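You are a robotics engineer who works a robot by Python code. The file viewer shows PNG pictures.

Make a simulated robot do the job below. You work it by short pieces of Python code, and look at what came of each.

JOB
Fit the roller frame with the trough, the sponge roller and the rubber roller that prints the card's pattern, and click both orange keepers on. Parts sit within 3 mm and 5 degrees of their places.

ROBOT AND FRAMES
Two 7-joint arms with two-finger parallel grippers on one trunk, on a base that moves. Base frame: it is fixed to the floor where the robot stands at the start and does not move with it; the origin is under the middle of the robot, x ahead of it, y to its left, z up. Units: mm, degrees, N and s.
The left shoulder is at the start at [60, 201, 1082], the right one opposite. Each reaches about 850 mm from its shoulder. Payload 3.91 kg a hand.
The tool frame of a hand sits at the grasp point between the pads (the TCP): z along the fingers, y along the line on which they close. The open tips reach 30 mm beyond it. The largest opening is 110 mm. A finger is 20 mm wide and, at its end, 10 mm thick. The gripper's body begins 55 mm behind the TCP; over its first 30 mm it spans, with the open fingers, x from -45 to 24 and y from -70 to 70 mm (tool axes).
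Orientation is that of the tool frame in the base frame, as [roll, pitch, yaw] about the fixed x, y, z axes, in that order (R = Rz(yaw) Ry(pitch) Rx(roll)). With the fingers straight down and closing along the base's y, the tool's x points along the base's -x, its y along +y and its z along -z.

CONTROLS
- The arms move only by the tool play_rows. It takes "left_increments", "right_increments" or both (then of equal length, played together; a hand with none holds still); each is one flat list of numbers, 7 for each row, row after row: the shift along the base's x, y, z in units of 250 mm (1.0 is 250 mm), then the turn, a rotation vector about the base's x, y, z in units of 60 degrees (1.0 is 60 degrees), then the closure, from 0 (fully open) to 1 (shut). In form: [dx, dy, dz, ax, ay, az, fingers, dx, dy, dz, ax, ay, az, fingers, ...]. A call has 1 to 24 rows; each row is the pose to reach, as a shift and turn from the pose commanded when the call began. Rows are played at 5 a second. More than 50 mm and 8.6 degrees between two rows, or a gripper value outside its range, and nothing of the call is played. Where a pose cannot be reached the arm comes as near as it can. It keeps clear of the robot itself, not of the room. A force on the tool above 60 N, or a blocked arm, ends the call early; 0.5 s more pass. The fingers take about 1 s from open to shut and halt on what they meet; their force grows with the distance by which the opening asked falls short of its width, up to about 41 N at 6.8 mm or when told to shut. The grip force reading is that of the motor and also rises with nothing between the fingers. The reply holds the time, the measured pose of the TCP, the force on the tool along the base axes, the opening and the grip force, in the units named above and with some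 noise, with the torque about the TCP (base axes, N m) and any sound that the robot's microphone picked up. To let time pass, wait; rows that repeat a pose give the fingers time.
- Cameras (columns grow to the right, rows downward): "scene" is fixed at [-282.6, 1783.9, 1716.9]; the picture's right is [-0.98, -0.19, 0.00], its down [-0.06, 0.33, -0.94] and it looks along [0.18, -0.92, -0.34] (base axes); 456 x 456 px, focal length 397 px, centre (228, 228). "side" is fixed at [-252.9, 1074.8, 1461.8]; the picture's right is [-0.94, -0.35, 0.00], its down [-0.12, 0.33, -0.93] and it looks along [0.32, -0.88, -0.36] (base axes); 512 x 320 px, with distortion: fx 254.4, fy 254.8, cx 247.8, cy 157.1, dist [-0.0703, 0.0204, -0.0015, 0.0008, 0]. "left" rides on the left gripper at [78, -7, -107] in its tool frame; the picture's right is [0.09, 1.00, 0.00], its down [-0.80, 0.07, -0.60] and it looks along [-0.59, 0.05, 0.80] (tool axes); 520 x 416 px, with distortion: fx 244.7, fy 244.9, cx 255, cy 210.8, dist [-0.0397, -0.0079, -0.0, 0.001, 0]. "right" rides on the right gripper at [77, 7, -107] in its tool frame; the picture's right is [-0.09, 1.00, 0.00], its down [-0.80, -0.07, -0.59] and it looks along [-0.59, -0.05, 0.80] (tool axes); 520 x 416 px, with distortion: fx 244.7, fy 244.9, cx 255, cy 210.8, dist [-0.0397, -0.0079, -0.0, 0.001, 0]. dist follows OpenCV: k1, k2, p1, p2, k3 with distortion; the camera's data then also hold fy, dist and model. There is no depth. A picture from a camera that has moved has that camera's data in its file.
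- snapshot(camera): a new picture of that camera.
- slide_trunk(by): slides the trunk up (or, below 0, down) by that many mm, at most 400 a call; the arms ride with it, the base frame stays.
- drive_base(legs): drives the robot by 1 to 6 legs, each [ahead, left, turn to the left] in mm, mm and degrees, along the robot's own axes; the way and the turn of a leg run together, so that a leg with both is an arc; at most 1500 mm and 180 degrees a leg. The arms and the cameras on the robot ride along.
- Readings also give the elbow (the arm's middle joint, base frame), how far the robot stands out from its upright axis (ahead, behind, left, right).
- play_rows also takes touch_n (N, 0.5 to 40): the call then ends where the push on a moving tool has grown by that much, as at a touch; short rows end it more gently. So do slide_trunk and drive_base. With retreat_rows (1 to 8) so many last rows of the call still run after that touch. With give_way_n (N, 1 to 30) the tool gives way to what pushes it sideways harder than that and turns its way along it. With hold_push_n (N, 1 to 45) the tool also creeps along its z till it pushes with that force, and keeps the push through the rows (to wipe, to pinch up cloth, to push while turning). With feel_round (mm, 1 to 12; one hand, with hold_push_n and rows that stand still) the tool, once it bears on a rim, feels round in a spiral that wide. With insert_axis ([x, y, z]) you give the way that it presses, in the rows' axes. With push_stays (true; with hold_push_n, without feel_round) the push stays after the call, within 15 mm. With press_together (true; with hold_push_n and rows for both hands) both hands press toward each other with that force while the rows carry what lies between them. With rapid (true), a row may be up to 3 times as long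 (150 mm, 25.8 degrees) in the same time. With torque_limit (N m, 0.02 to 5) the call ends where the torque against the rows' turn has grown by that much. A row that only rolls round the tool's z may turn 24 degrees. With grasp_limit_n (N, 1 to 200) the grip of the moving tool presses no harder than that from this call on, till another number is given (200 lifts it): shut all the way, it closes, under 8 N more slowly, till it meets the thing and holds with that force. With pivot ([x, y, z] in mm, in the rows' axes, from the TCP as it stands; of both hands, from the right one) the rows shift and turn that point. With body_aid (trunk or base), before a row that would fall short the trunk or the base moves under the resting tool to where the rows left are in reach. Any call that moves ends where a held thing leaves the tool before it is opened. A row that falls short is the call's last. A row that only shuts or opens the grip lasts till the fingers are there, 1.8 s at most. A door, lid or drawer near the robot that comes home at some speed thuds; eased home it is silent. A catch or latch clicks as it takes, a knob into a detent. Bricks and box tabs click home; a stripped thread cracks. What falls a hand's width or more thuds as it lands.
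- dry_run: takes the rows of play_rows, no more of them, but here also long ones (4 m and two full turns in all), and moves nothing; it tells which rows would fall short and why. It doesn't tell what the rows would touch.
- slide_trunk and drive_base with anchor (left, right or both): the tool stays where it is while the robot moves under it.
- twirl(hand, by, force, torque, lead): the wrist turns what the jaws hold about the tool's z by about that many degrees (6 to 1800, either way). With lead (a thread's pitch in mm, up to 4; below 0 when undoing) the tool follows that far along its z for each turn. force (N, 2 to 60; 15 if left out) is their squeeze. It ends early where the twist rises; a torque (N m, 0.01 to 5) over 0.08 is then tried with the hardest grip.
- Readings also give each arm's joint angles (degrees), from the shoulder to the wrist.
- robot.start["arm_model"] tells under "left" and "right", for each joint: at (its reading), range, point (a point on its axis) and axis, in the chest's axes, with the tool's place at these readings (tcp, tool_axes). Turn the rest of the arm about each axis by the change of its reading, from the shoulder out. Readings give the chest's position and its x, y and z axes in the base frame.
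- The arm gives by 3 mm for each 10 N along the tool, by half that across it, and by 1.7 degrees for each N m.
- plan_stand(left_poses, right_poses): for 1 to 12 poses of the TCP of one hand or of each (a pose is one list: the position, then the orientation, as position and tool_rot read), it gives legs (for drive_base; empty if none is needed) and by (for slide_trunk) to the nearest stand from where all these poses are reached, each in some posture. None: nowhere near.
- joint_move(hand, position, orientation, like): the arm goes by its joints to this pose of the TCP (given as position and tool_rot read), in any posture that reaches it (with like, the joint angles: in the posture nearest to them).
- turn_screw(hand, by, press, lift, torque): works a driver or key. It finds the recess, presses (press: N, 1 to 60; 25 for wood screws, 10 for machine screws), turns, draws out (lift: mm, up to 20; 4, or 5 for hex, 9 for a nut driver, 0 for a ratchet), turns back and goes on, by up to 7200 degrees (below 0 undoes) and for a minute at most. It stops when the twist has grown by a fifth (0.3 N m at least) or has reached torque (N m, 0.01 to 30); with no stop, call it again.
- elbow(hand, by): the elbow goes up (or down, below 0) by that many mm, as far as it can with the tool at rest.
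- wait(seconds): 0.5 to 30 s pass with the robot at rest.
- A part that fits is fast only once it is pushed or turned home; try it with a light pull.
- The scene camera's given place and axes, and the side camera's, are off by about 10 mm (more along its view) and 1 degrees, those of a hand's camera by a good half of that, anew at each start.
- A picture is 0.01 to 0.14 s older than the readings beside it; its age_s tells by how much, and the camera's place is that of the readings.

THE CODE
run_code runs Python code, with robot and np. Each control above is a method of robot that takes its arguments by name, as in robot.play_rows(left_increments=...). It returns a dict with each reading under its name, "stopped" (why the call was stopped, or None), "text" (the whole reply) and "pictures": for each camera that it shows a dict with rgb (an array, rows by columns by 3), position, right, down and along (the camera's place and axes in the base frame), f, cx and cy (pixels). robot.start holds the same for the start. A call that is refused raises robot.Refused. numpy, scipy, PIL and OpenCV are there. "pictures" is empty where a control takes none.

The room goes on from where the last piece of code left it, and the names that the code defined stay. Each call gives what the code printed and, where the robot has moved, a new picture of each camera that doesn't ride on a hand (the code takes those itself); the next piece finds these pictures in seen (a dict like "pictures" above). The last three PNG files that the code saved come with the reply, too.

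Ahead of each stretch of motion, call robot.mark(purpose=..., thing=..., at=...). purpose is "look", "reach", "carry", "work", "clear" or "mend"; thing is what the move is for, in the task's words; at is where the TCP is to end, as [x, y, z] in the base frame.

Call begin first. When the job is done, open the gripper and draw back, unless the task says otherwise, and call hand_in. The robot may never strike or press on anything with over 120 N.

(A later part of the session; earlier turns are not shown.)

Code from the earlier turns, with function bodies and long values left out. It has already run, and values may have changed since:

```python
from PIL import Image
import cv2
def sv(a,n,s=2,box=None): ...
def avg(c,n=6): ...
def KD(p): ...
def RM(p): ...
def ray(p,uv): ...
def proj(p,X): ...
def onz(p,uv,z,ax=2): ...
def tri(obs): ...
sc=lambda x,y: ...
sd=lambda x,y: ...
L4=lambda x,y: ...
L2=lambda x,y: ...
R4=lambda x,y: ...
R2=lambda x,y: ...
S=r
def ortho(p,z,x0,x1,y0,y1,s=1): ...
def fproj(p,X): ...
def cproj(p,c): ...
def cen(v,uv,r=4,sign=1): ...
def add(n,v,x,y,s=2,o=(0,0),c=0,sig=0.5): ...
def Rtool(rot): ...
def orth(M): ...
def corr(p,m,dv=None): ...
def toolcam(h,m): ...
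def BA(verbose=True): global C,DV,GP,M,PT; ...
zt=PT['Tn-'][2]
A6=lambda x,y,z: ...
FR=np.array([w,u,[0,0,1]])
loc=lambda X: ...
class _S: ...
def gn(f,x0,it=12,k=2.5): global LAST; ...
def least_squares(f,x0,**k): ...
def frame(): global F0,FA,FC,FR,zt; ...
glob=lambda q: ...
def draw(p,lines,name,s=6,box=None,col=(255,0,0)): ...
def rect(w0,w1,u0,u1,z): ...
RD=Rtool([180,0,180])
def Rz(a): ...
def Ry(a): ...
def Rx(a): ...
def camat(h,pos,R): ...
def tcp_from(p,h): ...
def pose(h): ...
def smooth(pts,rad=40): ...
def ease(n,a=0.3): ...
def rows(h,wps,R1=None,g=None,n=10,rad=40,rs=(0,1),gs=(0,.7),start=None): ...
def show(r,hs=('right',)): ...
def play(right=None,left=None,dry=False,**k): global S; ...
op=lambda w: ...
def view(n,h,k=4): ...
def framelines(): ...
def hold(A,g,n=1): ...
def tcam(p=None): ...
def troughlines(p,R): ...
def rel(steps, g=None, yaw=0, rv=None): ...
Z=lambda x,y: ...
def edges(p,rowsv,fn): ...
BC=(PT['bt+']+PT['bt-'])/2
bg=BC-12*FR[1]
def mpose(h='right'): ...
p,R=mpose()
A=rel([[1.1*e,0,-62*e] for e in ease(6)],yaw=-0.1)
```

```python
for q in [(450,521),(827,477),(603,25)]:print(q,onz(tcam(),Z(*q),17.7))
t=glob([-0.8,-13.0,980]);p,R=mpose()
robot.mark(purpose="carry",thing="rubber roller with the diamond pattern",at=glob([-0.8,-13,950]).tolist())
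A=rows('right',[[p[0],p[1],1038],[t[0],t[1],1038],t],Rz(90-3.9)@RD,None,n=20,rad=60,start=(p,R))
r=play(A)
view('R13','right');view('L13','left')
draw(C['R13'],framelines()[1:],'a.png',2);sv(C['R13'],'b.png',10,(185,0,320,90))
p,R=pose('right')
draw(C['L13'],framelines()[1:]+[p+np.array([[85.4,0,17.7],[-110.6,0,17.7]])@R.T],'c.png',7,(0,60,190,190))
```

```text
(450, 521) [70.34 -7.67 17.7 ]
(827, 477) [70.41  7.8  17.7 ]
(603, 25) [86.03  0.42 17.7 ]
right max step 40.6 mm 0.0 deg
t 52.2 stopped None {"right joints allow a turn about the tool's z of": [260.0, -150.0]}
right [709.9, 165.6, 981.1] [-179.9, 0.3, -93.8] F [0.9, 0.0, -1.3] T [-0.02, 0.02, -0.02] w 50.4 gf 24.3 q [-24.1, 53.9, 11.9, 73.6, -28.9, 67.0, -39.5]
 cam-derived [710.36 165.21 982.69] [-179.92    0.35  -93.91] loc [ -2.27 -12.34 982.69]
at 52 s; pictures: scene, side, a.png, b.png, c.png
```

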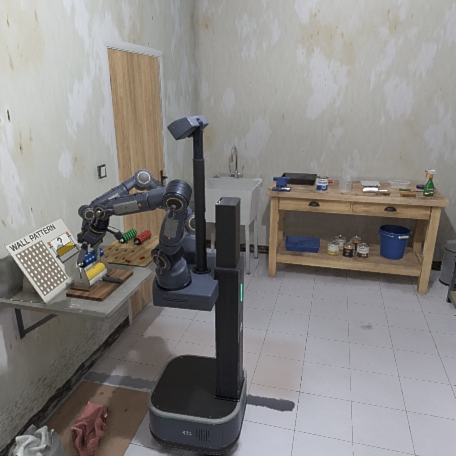

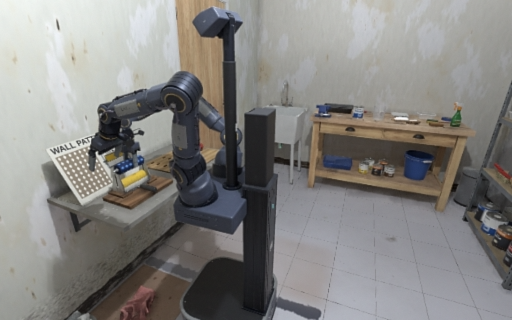

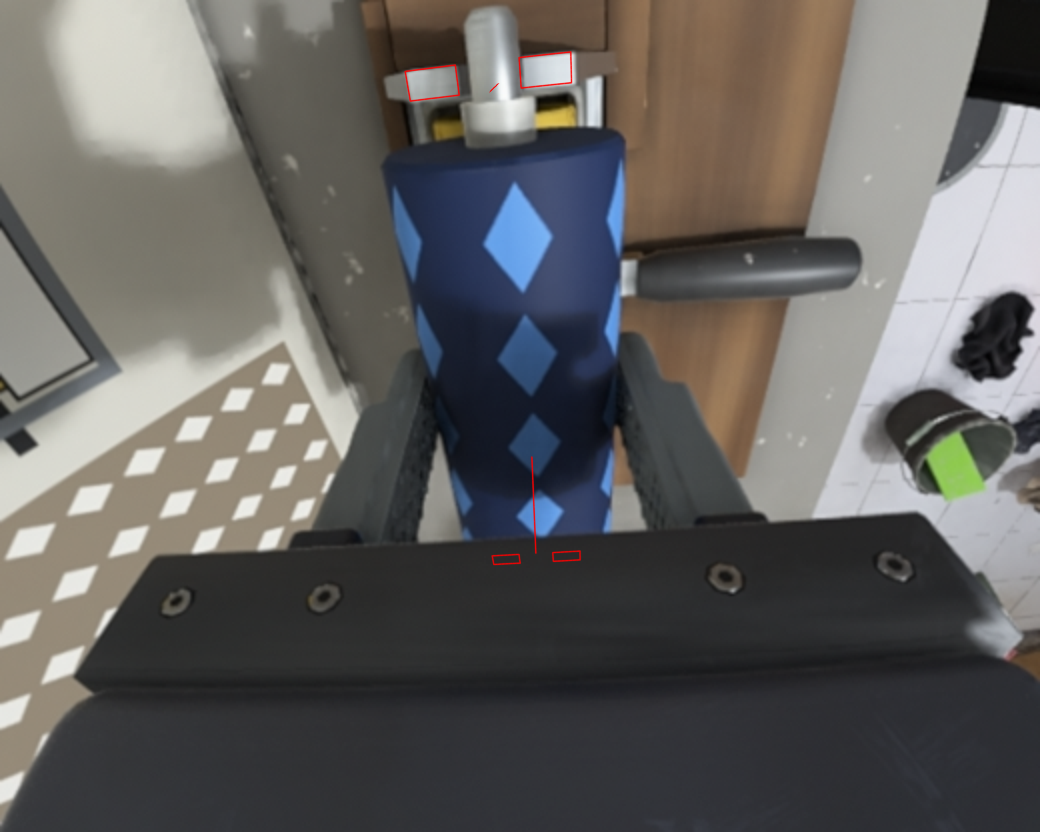

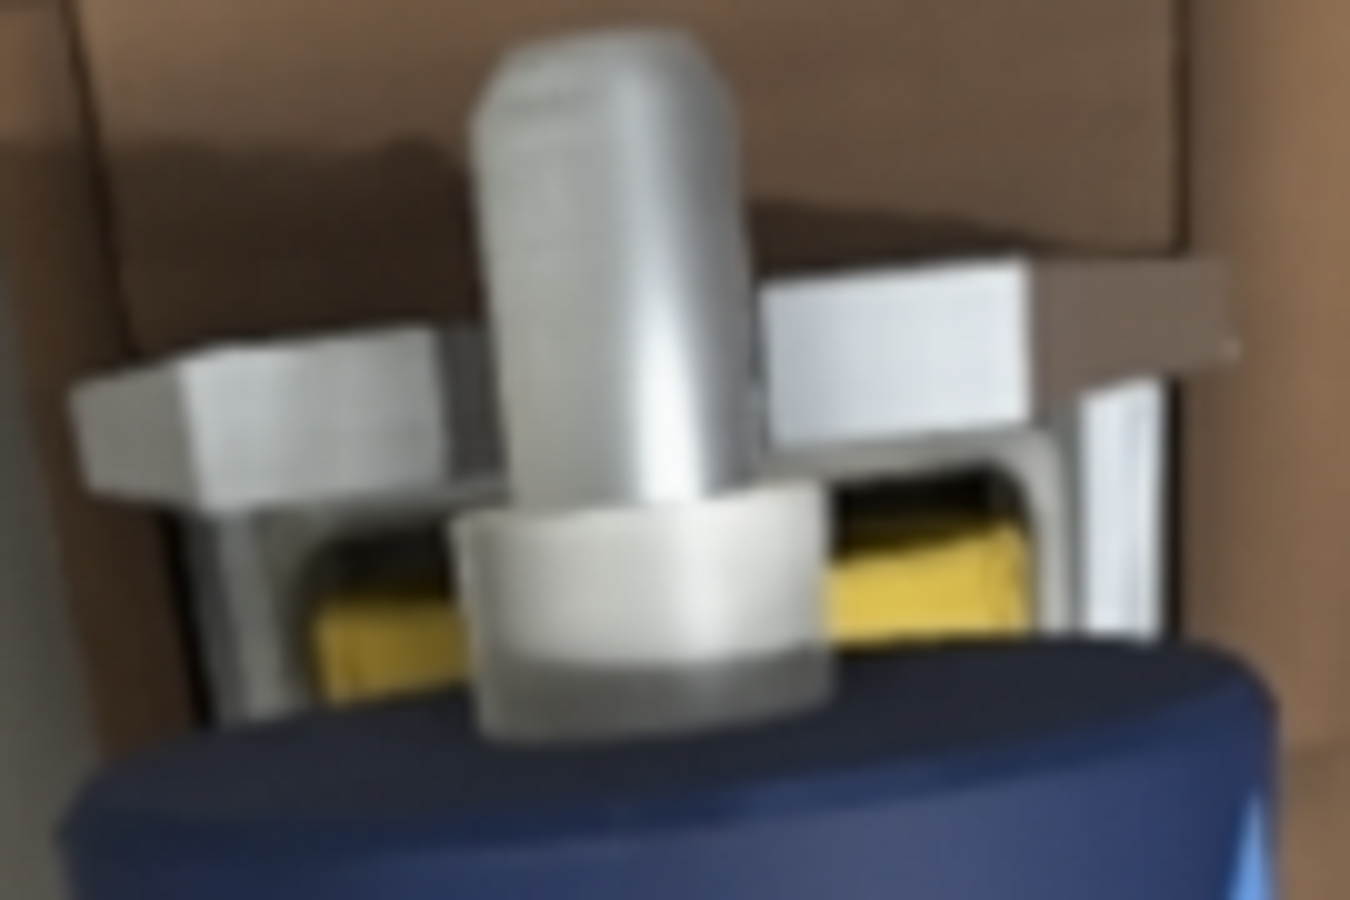

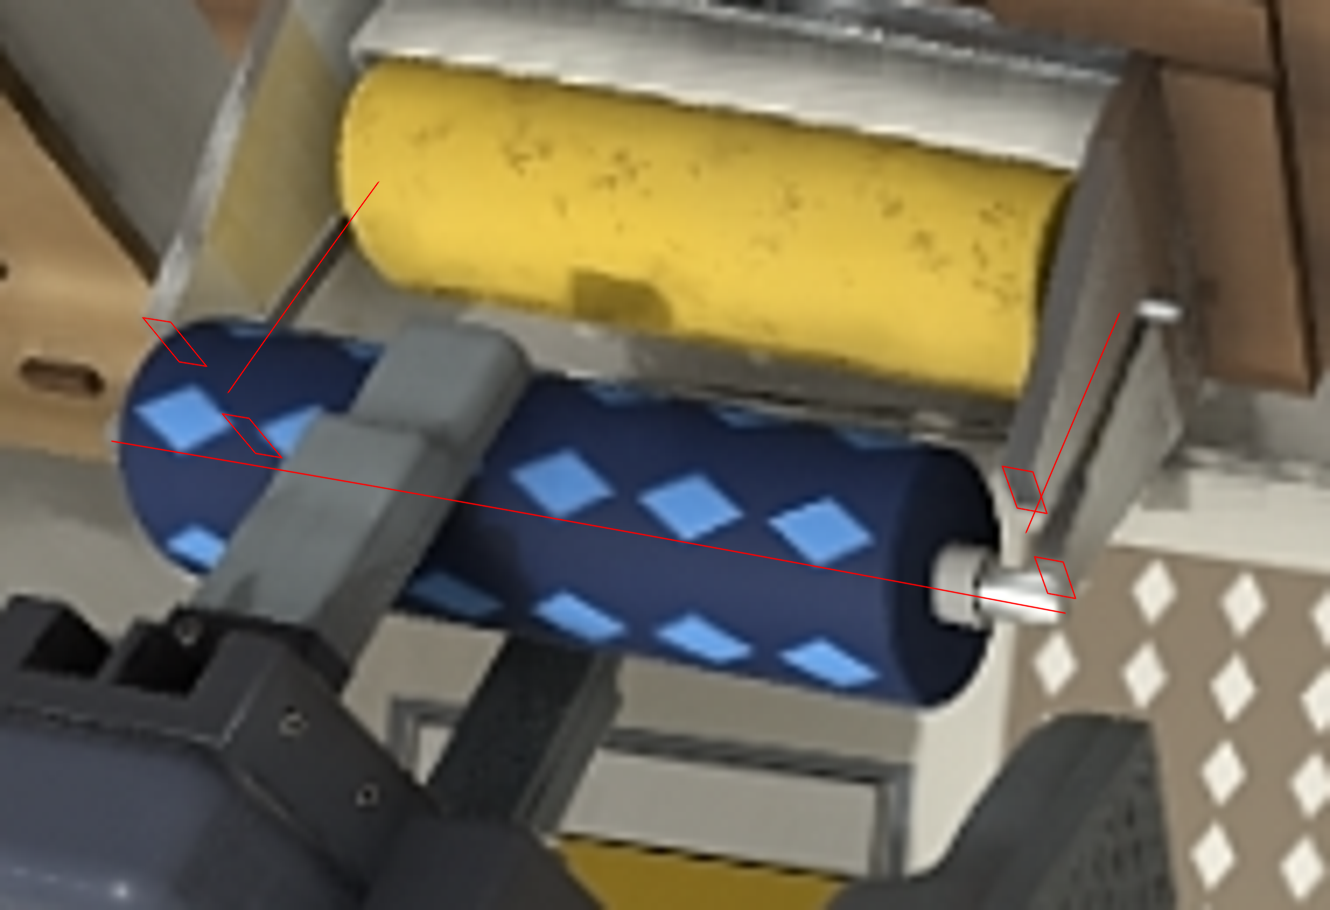

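```python
Q=np.array([onz(tcam(),Z(*q),981.9-zt) for q in [(177,355),(435,323),(448,482),(204,513),(762,285),(1027,259),(1031,419),(773,445)]]);print(Q,Q.mean(0))
dw=-(Q[:,1].mean()-0.1);du=1.1-(Q[[2,3,6,7],0].mean()-70.38);print(dw,du)
A=rel([[dw,du,-z] for z in np.linspace(3.5,37,10)],rv=[-0.3,0,-0.1])
r=play(A,touch_n=5)
view('R14','right');view('L14','left')
sv(C['R14'],'a.png',2.5);sv(C['L14'],'b.png',7,(0,60,190,190))
```

```text
[[ 77.55 -20.98  35.69]
 [ 77.52  -8.98  35.69]
 [ 71.22  -9.31  35.69]
 [ 71.17 -20.99  35.69]
 [ 77.51   5.96  35.69]
 [ 77.42  17.91  35.69]
 [ 71.18  17.94  35.69]
 [ 71.23   5.97  35.69]] [74.35 -1.56 35.69]
1.662227202332733 0.27911855525683515
t 54.8 stopped stopped in row 10 (right hand): the force on the tool changed by as much as was asked; the commanded pose now lies on the row's line, as far along as the tool got {"right joints allow a turn about the tool's z of": [260.0, -150.0], 'stopped in row 10 (right hand)': "the force on the tool changed by as much as was asked; the commanded pose now lies on the row's line, as far along as the tool got"}
right [713.6, 163.2, 949.6] [-179.9, -0.1, -93.9] F [-0.9, 0.4, 0.1] T [0.06, 0.0, 0.04] w 50.4 gf 24.1 q [-23.5, 56.7, 10.9, 74.5, -30.0, 63.4, -39.0]
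 cam-derived [711.87 164.83 950.07] [-179.71   -0.12  -93.75] loc [ -0.73 -12.62 950.07]
at 55 s; pictures: scene, side, a.png, b.png
```

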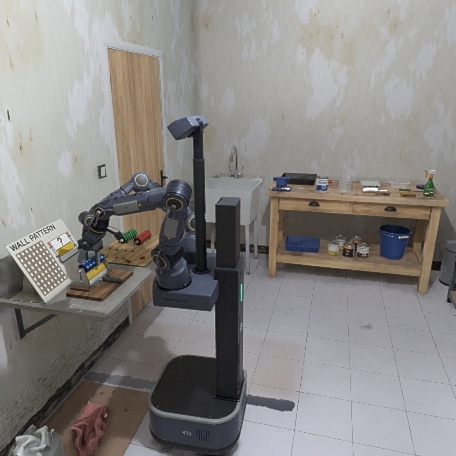

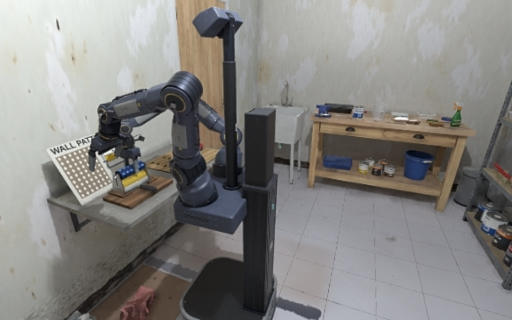

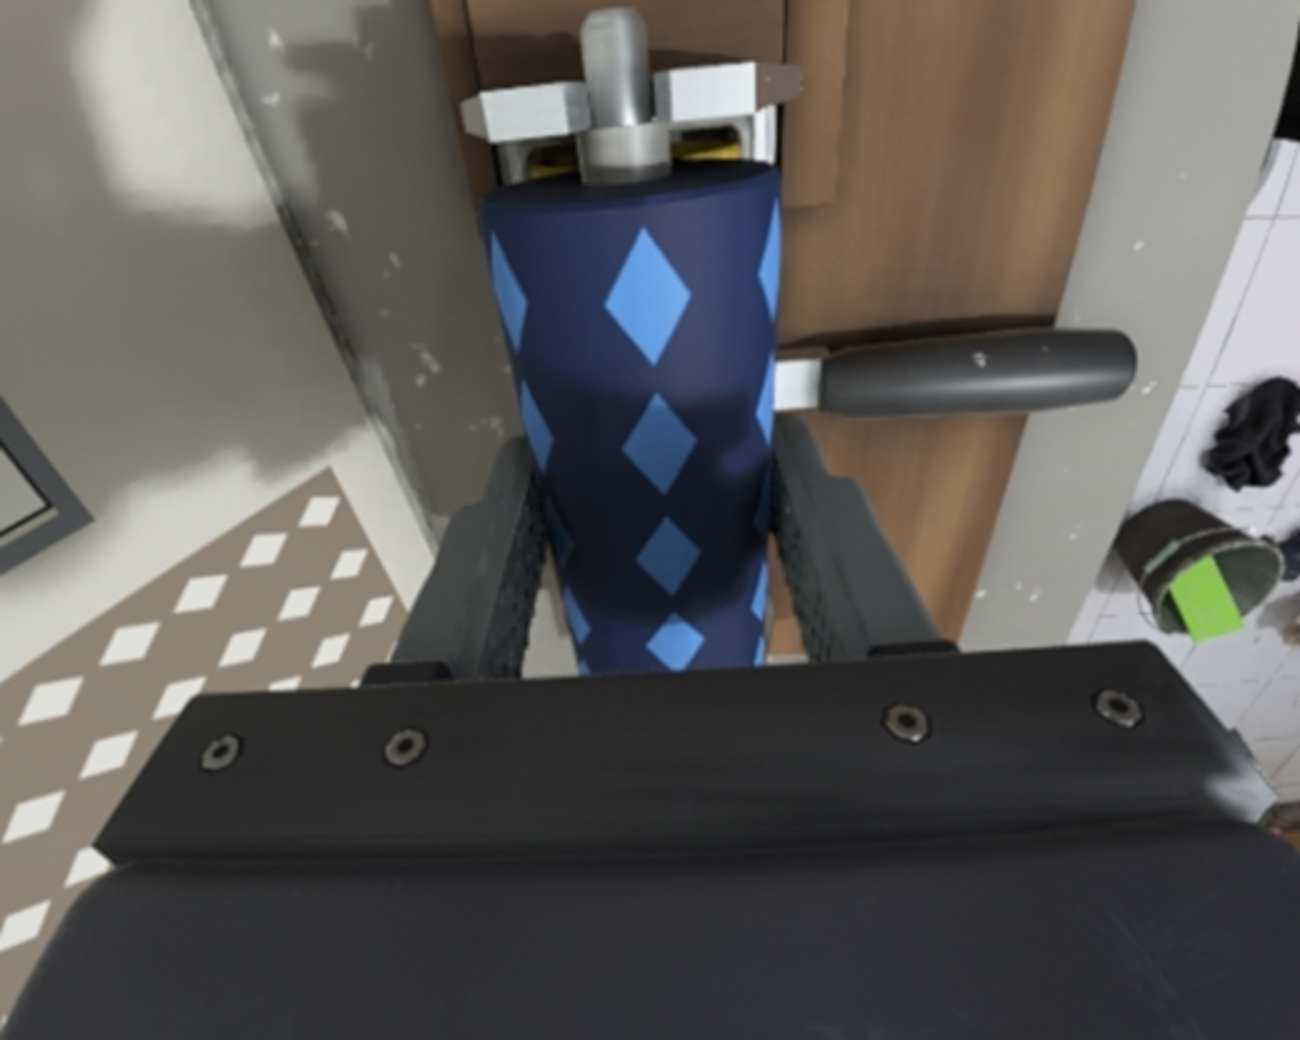

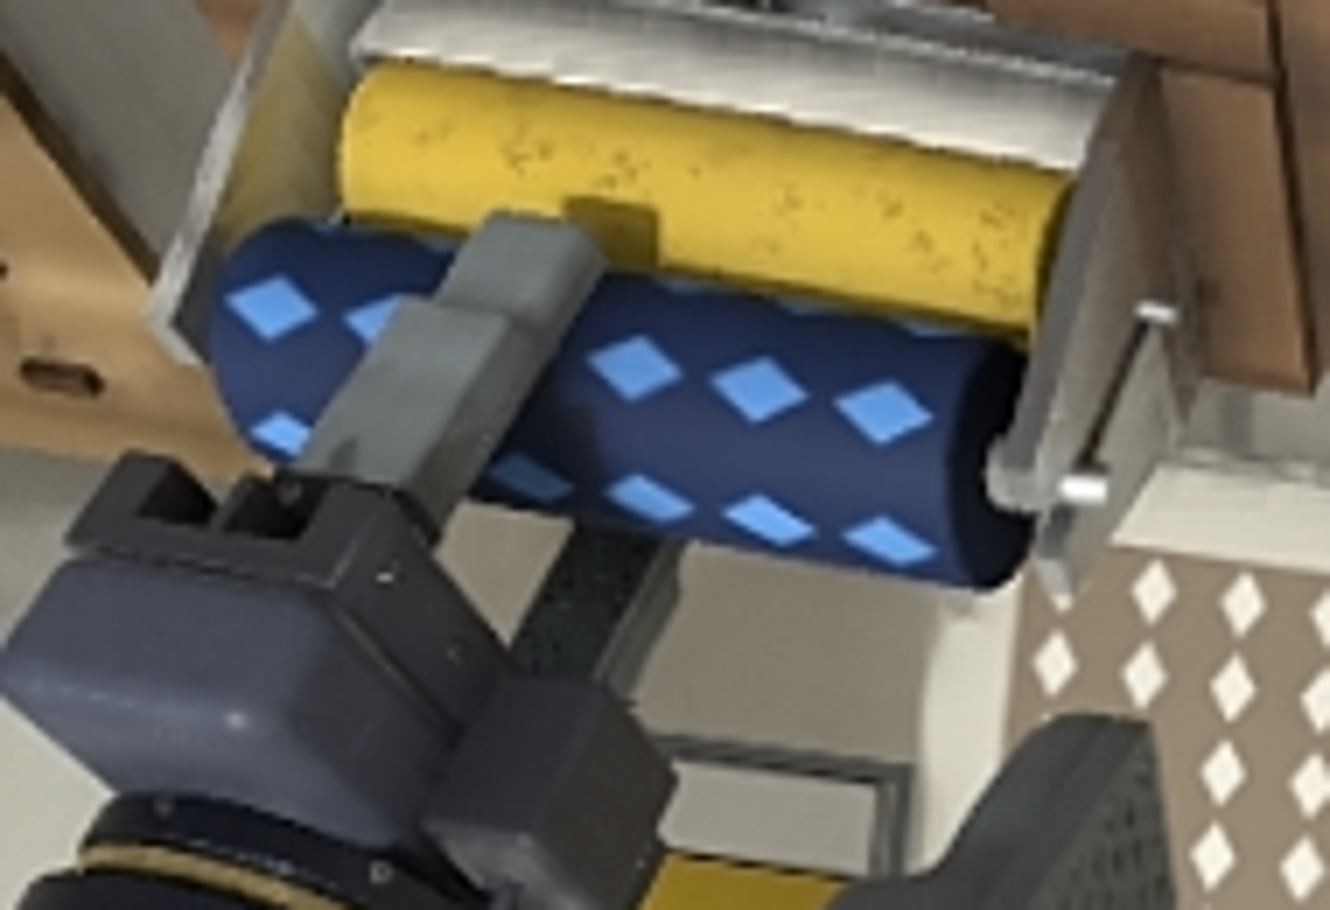

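```python
def crop(v,X,h=20,s=14,gam=.55):
    u=fproj(C[v],X)[0].round().astype(int);box=(u[0]-h,u[1]-h,u[0]+h,u[1]+h)
    im=Image.fromarray(C[v]['rgb']).crop(box).resize((2*h*s,2*h*s),Image.LANCZOS);print(v,box)
    return (255*(np.array(im)/255)**gam).astype(np.uint8)
kA=PT['kA']-[0,0,6];kB=PT['kB']-[0,0,6]
sv(np.vstack([np.hstack([crop('L1',kA),crop('L1',kB)]),np.hstack([crop('R11',kB),crop('L0',kB)])]),'a.png',1)
def plane(v,O,a,b,ha,hb,s=20,gam=.55):
    A_,B_=np.meshgrid(np.arange(-ha,ha,1/s),np.arange(hb,-hb,-1/s));G=np.array(O)+A_[...,None]*np.array(a)+B_[...,None]*np.array(b)
    uv=fproj(C[v],G.reshape(-1,3)).reshape(G.shape[:2]+(2,)).astype(np.float32)-.5
    return (255*(cv2.remap(C[v]['rgb'],uv[...,0],uv[...,1],cv2.INTER_CUBIC)/255)**gam).astype(np.uint8)
dv=lambda a:np.array([np.cos(np.radians(a)),np.sin(np.radians(a)),0])
sv(np.hstack([plane('L1',kA+17*dv(53.4),dv(143.4),[0,0,1],12,12),plane('R11',kB+17*dv(-29.8),dv(60.2),[0,0,1],12,12),plane('L0',kB-17*dv(-29.8),dv(60.2),[0,0,1],12,12)]),'b.png',1)
sv(np.vstack([plane('R8',kA+6.5*dv(-36.6),dv(53.4),[0,0,1],25,12),plane('L1',kB+6.5*dv(60.2),dv(150.2),[0,0,1],25,12)]),'c.png',1)
```

```text
L1 (np.int64(0), np.int64(29), np.int64(40), np.int64(69))
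L1 (np.int64(50), np.int64(75), np.int64(90), np.int64(115))
R11 (np.int64(408), np.int64(202), np.int64(448), np.int64(242))
L0 (np.int64(150), np.int64(193), np.int64(190), np.int64(233))
at 55 s; pictures: a.png, b.png, c.png
```

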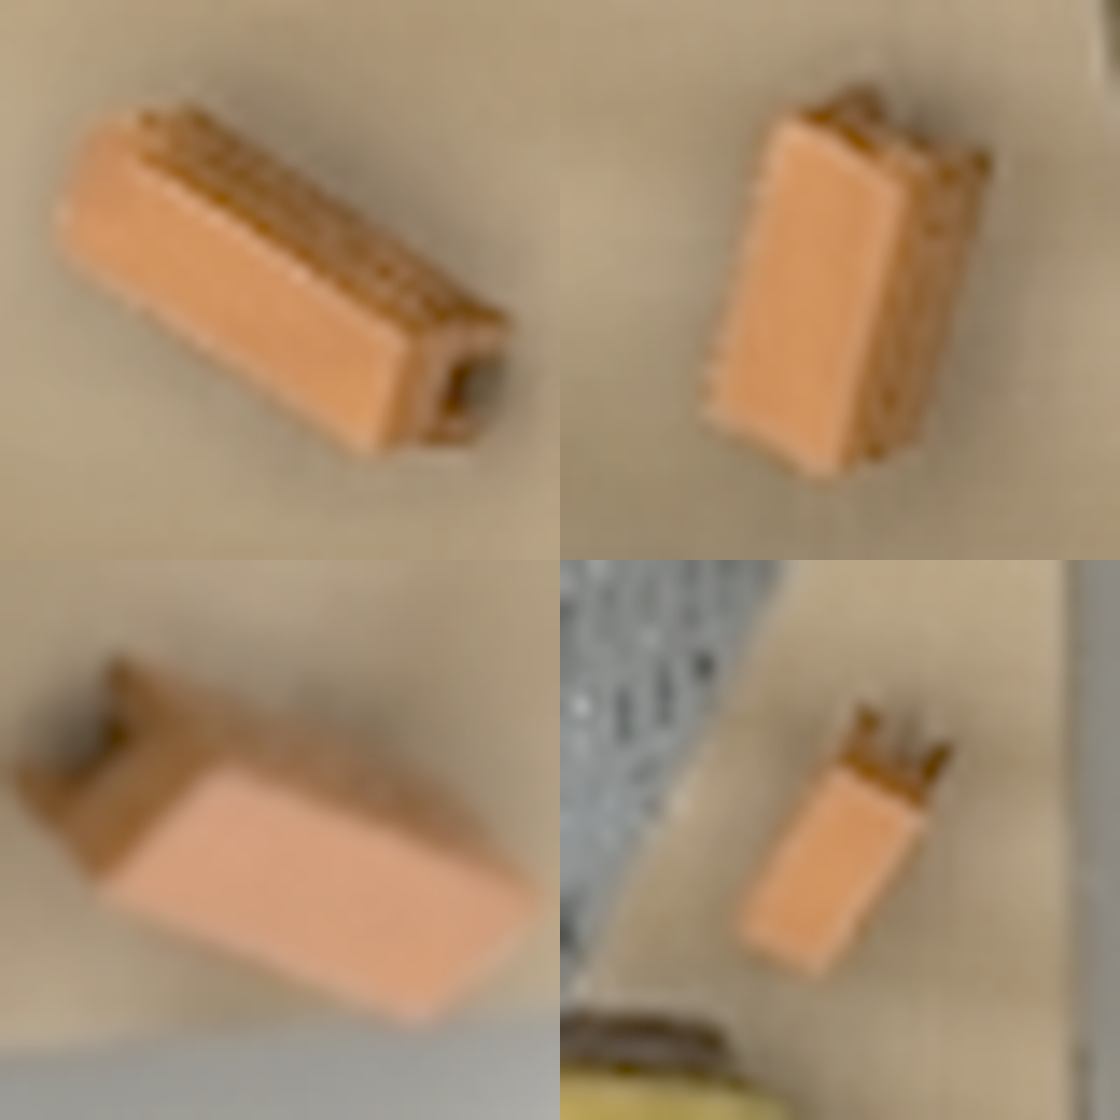

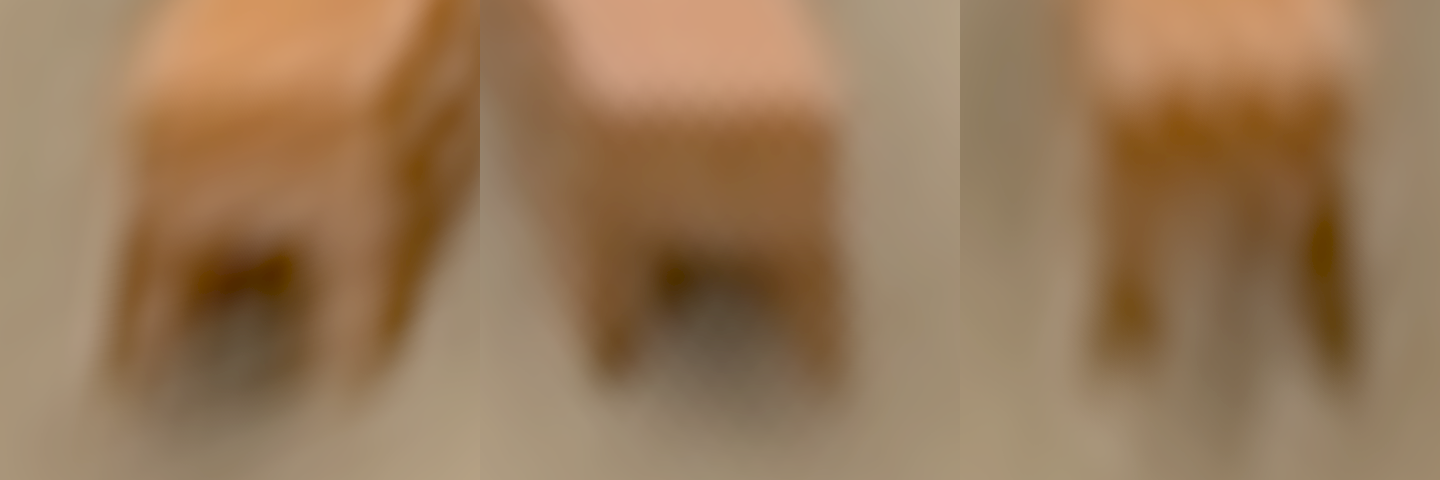

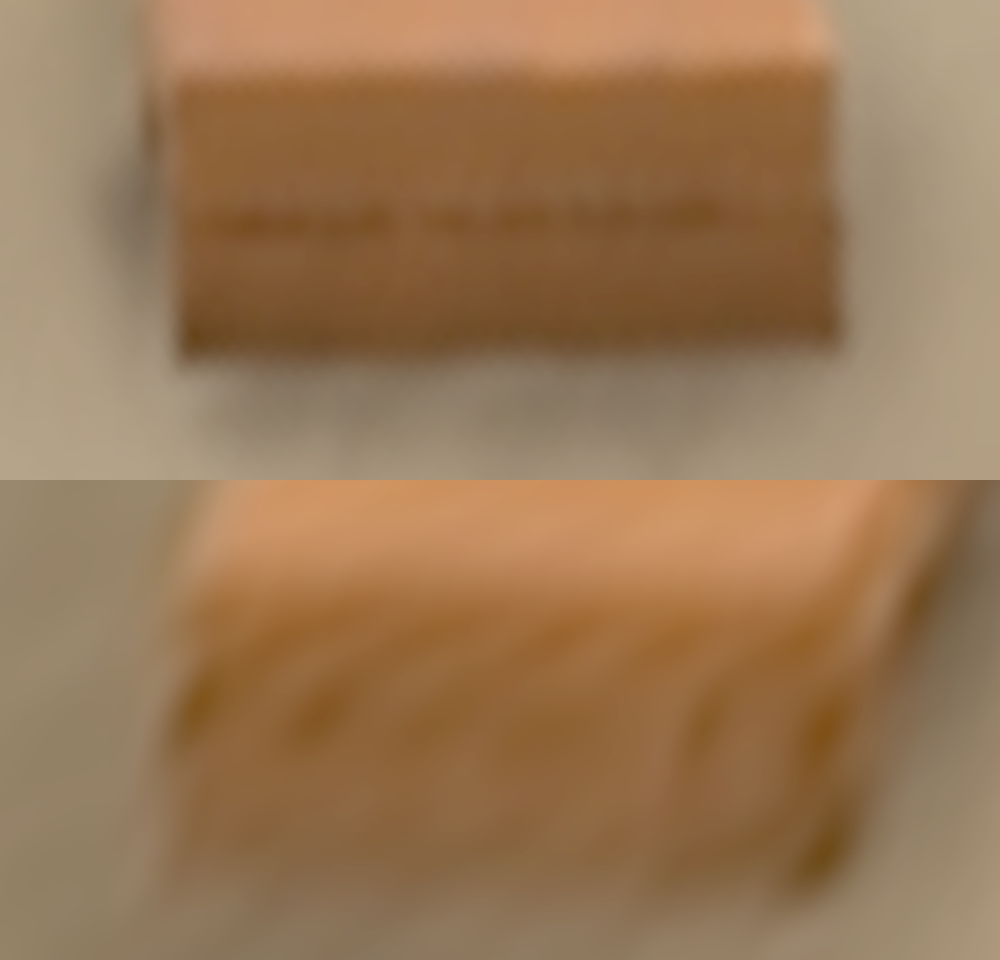

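```python
robot.mark(purpose="clear",thing="rubber roller with the diamond pattern",at=glob([0,-13,1020]).tolist())
r=play(rel([[0,0,0]],op(66)))
RB=Rz(60.2)@RD;kg=PT['kB']+2.5*RB[:,0]
robot.mark(purpose="reach",thing="first orange keeper",at=[float(kg[0]),float(kg[1]),864.5])
p,R=mpose()
A=rows('right',[[p[0],p[1],1025],[kg[0]+8,kg[1]+40,1010],[kg[0],kg[1],895]],RB,op(50),n=15,rad=50,start=(p,R),rs=(.2,.95),gs=(.25,.8))
r=play(A)
view('R15','right');view('L15','left')
def kbox(c,a,top=None):
    c=np.array(c,float);L=[]
    for dz in(0,-14):L.append([c+s*16.75*dv(a)+t*6.25*dv(a+90)+[0,0,dz] for s,t in[(1,1),(1,-1),(-1,-1),(-1,1),(1,1)]])
    return L
draw(C['R15'],kbox(PT['kB'],150.2)+kbox(PT['kA'],53.4),'a.png',2.5);sv(C['R15'],'b.png',10,(195,115,325,215));sv(C['L15'],'c.png',7,(0,60,190,190))
```

```text
t 55.4 stopped None {'left_mean force': [-0.01, 0.11, -0.23], 'right_mean force': [-0.42, -0.07, -0.2], "right joints allow a turn about the tool's z of": [260.0, -150.0]}
right [714.0, 162.7, 949.9] [-179.9, -0.2, -93.9] F [-0.7, 0.3, -0.2] T [0.0, -0.05, -0.03] w 66.6 gf 0.1 q [-23.5, 56.7, 10.9, 74.4, -30.0, 63.5, -39.1]
 cam-derived [712.18 164.45 950.3 ] [-179.76   -0.17  -93.76] loc [ -0.39 -12.98 950.3 ]
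right max step 37.4 mm 3.3 deg
t 59.6 stopped None {"right joints allow a turn about the tool's z of": [280.0, -160.0]}
right [651.3, -93.7, 894.6] [179.7, 0.1, -120.2] F [-0.1, -0.4, 0.7] T [0.01, -0.01, -0.02] w 50.5 gf 0.0 q [0.0, 36.8, -0.9, 106.3, -30.4, 40.8, -36.8]
 cam-derived [650.2  -94.64 895.65] [ 179.81    0.12 -120.26] loc [ -44.54 -275.69  895.65]
at 60 s; pictures: scene, side, a.png, b.png, c.png
```

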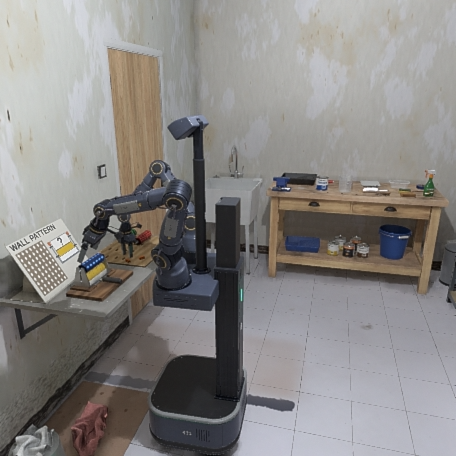

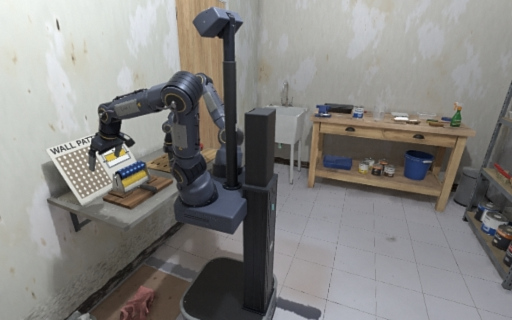

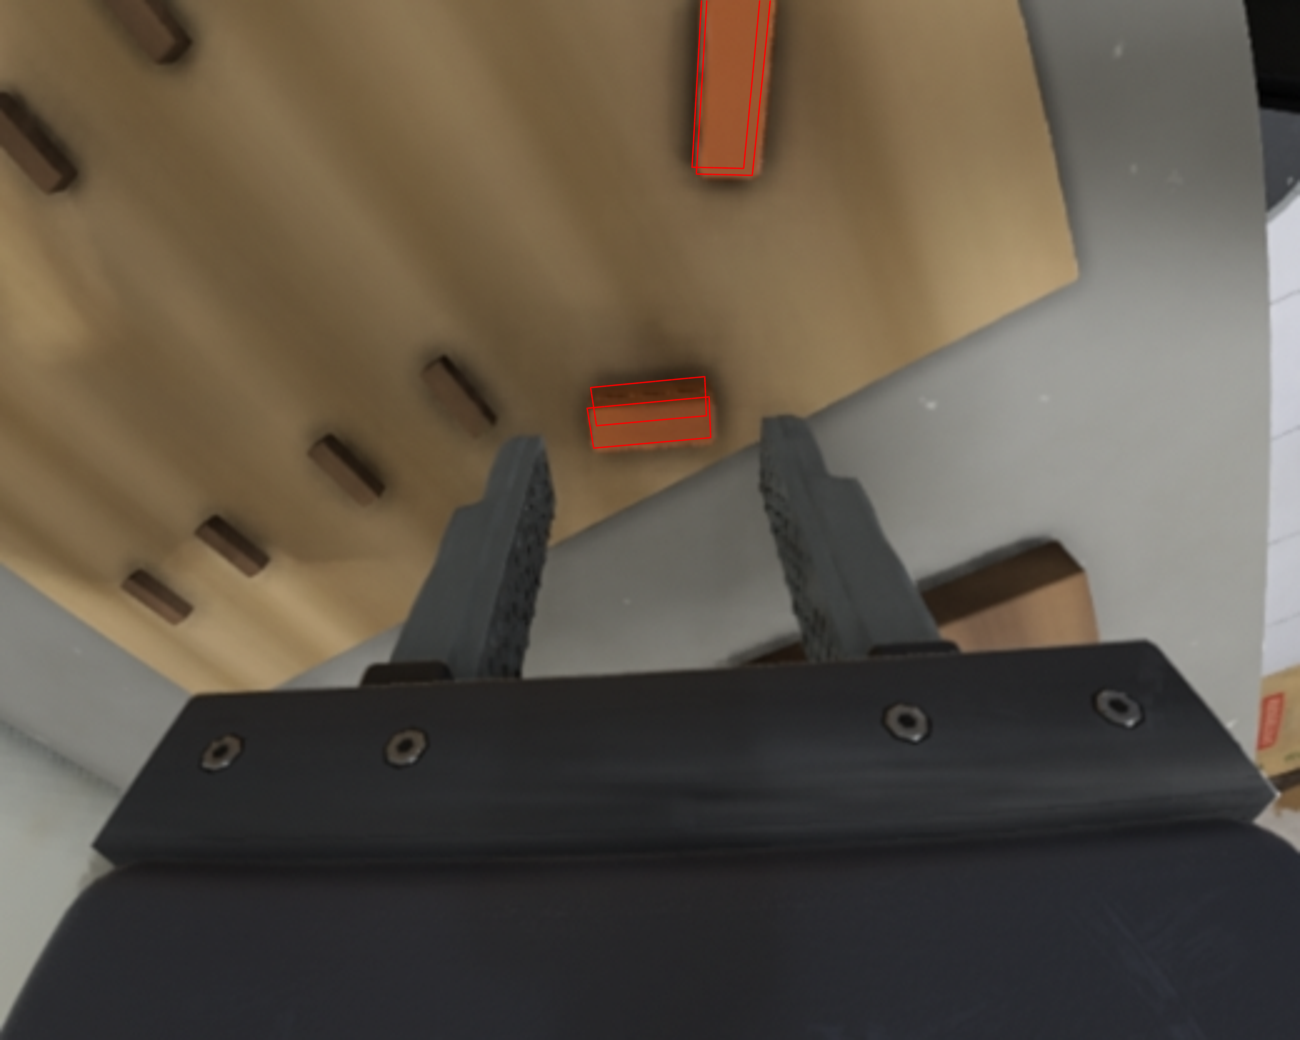

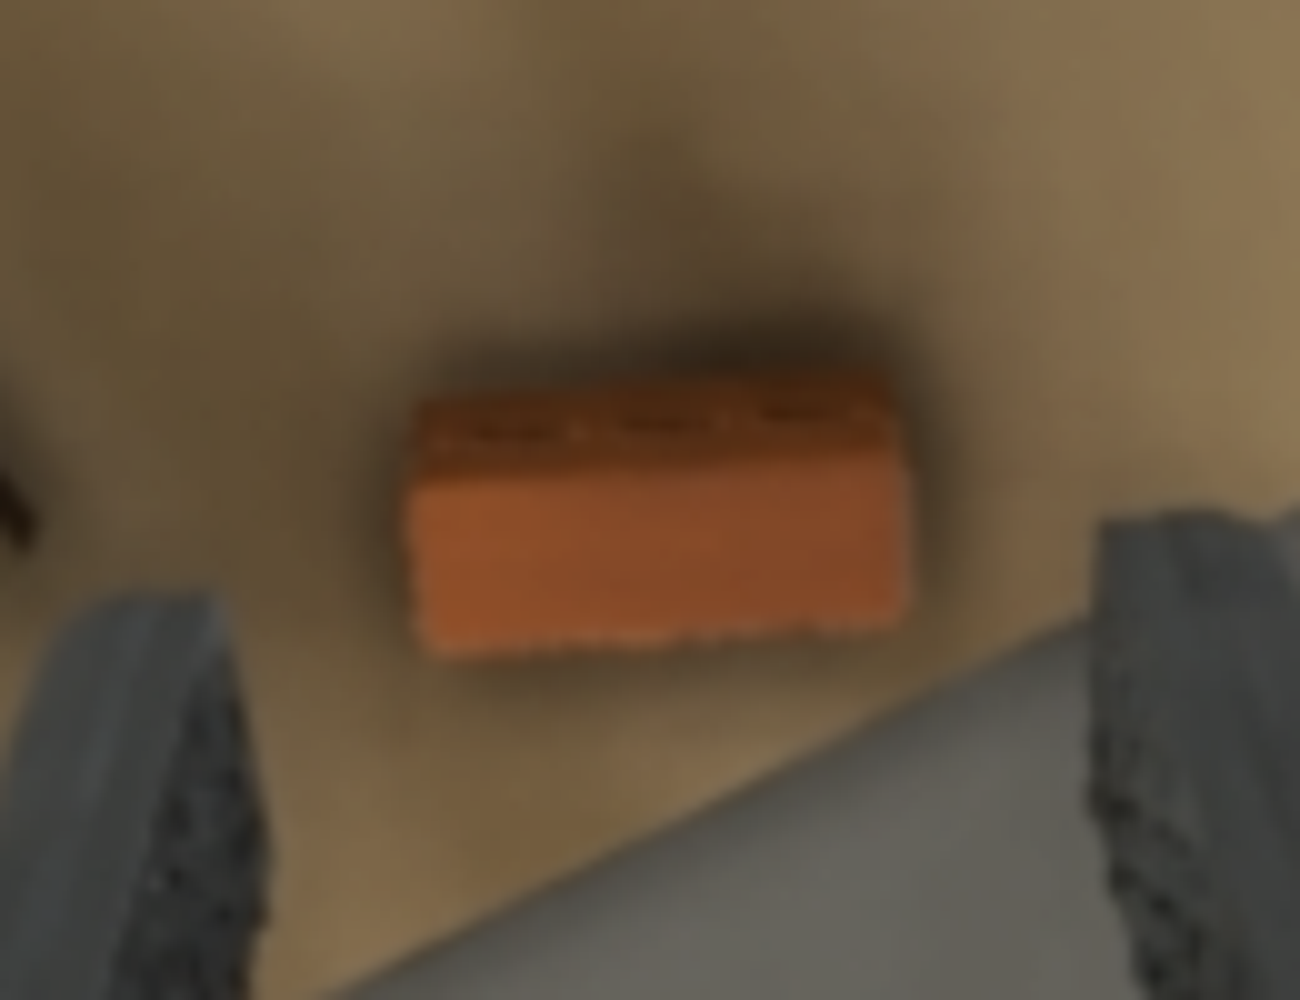

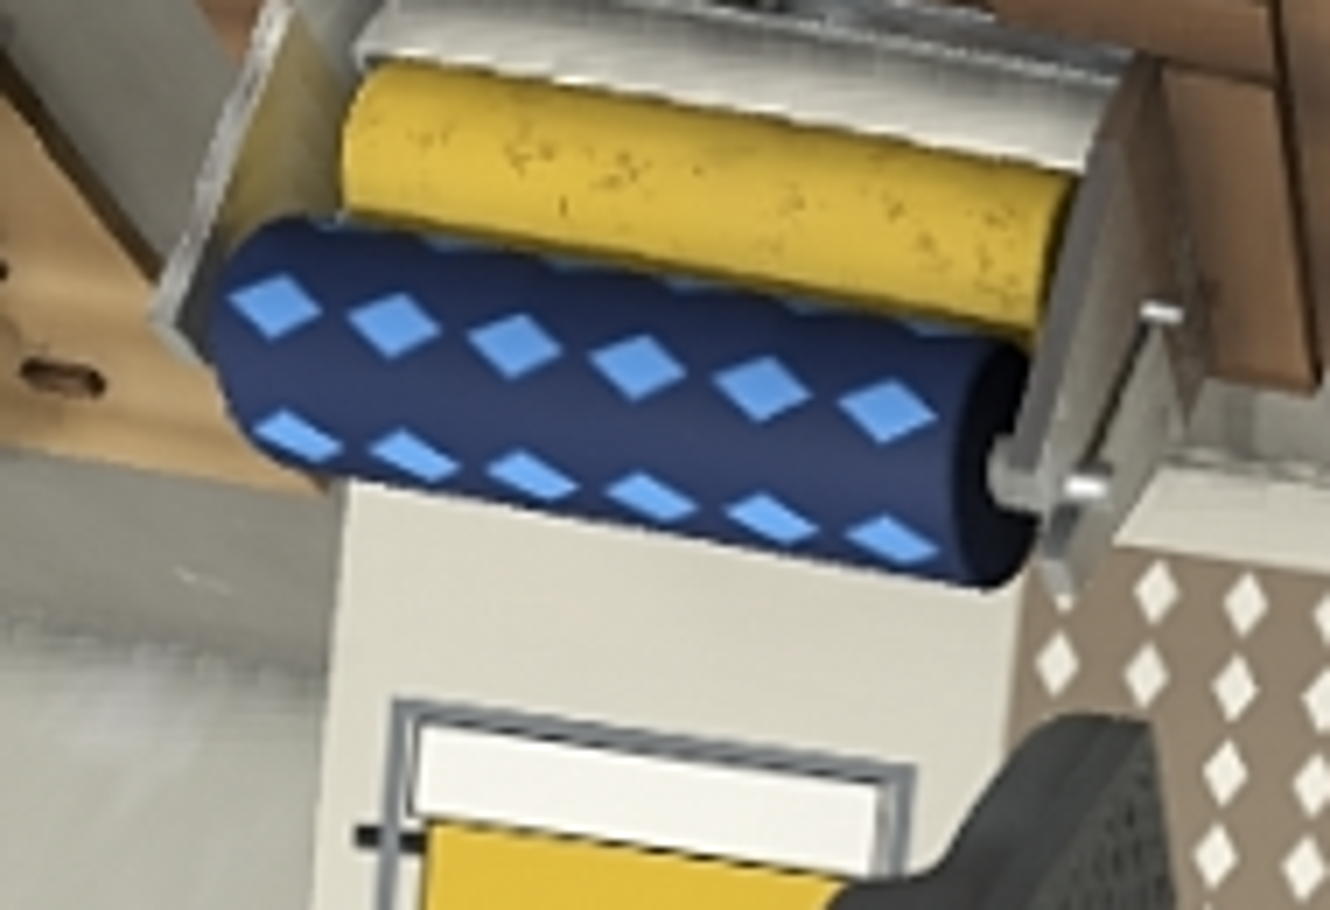

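```python
Z2=lambda x,y:(195+x/10,115+y/10)
kc=[(405,486),(908,449),(913,627),(423,658)]
add('kB','R15',662,556,10,(195,115),sig=.3);add('t1','R15',1079,274,2.5,sig=.7);add('c1','R15',1085,572,2.5,sig=.7)
add('kB','R11',320,896-560,14,(408,202),sig=.4);add('t1','R11',1284,572,2.5,sig=1)
for n,q in [('bd9',(648,331)),('bd8',(655,417)),('bd7',(661,491)),('bd6',(666,554)),('bd5',(670,608))]:add(n,'R11',*q,2.5,sig=.5)
for n,q in [('bd4',(256,442)),('bd3',(305,535)),('bd2',(344,610)),('bd9',(124,488)),('bd8',(188,583)),('bd7',(241,659)),('kA',(1088,543))]:add(n,'R8',*q,2.5,sig=.6)
BA(False);frame();print(DV['R15'],[PT[k] for k in('kA','kB','t1')])
for z in(54,55):
    Q=np.array([onz(tcam(),Z2(*q),z) for q in kc]);d=Q[1]+Q[2]-Q[0]-Q[3];print(Q,Q.mean(0),np.degrees(np.arctan2(d[0],d[1])))
    print([onz(tcam(),Z2(*q),z+14) for q in [(416,402),(890,368)]])
for q,y in [((222,592),-25.25),((272,845),-25.25),((1098,520),25.25),((1088,790),25.25)]:print(onz(tcam(),Z2(*q),y,1),onz(tcam(),Z2(*q),29.5))
```

```text
cost 72.47255508985599 298 g [ 23.78  44.83  24.61 -64.23   9.55  -9.02  28.84]
left [ 0.01 -0.2  -0.57  0.34 -0.4  -0.95 -0.22]
right [-0.28  0.52 -0.02 -2.51 -2.16  7.44  0.17]
scene [-0.98  0.15  0.11 -1.13 -0.48 -9.52 -0.03]
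side [ 0.29 -0.04 -0.    3.35  1.33  4.99  0.  ]
L0 rms 0.32 [('t1', [-1.1, 0.0])]
R0 rms 0.25 []
L1 rms 0.19 []
R1 rms 0.31 [('rr6', [0.4, -1.4])]
sc rms 0.27 []
sd rms 0.14 []
R2 rms 0.19 []
L2 rms 0.19 []
R3 rms 0.33 []
R4 rms 0.27 []
R7 rms 0.22 []
R8 rms 0.25 []
R11 rms 0.17 []
R15 rms 0.30 []
gleft rms 0.36 []
gright rms 0.29 []
[713.4  177.42 946.27] 3.919688763808067
[-0.02  0.03  0.01  0.14 -0.32 -0.31] [array([ 593.44, -147.27,  840.74]), array([652.11, -92.26, 840.85]), array([537.17, -57.42, 826.65])]
[[  3.88 -17.3   54.  ]
 [  3.48  16.99  54.  ]
 [-10.18  17.04  54.  ]
 [ -9.51 -17.9   54.  ]] [-3.08 -0.29 54.  ] -0.8796118447207075
[array([  3.97, -17.5 ,  68.  ]), array([ 3.43, 17.02, 68.  ])]
[[  3.42 -17.44  55.  ]
 [  3.01  17.07  55.  ]
 [-10.73  17.13  55.  ]
 [-10.06 -18.04  55.  ]] [-3.59 -0.32 55.  ] -0.8796118447207216
[array([  3.54, -17.63,  69.  ]), array([ 3.01, 17.09, 69.  ])]
[ 10.39 -25.25  27.59] [  9.43 -25.69  29.5 ]
[ -6.99 -25.25  27.02] [ -8.58 -25.82  29.5 ]
[11.03 25.25 26.33] [ 9.42 25.78 29.5 ]
[-7.75 25.25 27.43] [-9.09 25.6  29.5 ]
at 60 s; pictures: none, as the robot has not moved
```

```python
p,R=mpose()
d=FR@(R@np.array([-0.7,-0.3,30.2]))
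A=rel([d*e for e in ease(5)],yaw=-0.85)
r=play(hold(A,1),grasp_limit_n=36)
view('R16','right');sv(C['R16'],'a.png',2);sv(C['R16'],'b.png',12,(215,150,315,240))
```

```text
t 62.5 stopped None {"right joints allow a turn about the tool's z of": [280.0, -160.0]}
right [652.7, -93.4, 865.1] [179.7, 0.1, -120.8] F [-0.1, 0.2, 2.3] T [-0.02, -0.04, 0.0] w 33.2 gf 32.2 q [0.4, 40.9, -2.4, 106.4, -31.9, 36.3, -35.2]
 cam-derived [650.22 -93.73 864.43] [ 179.81    0.19 -120.76] loc [ -44.5  -274.84  864.43]
at 62 s; pictures: scene, side, a.png, b.png
```

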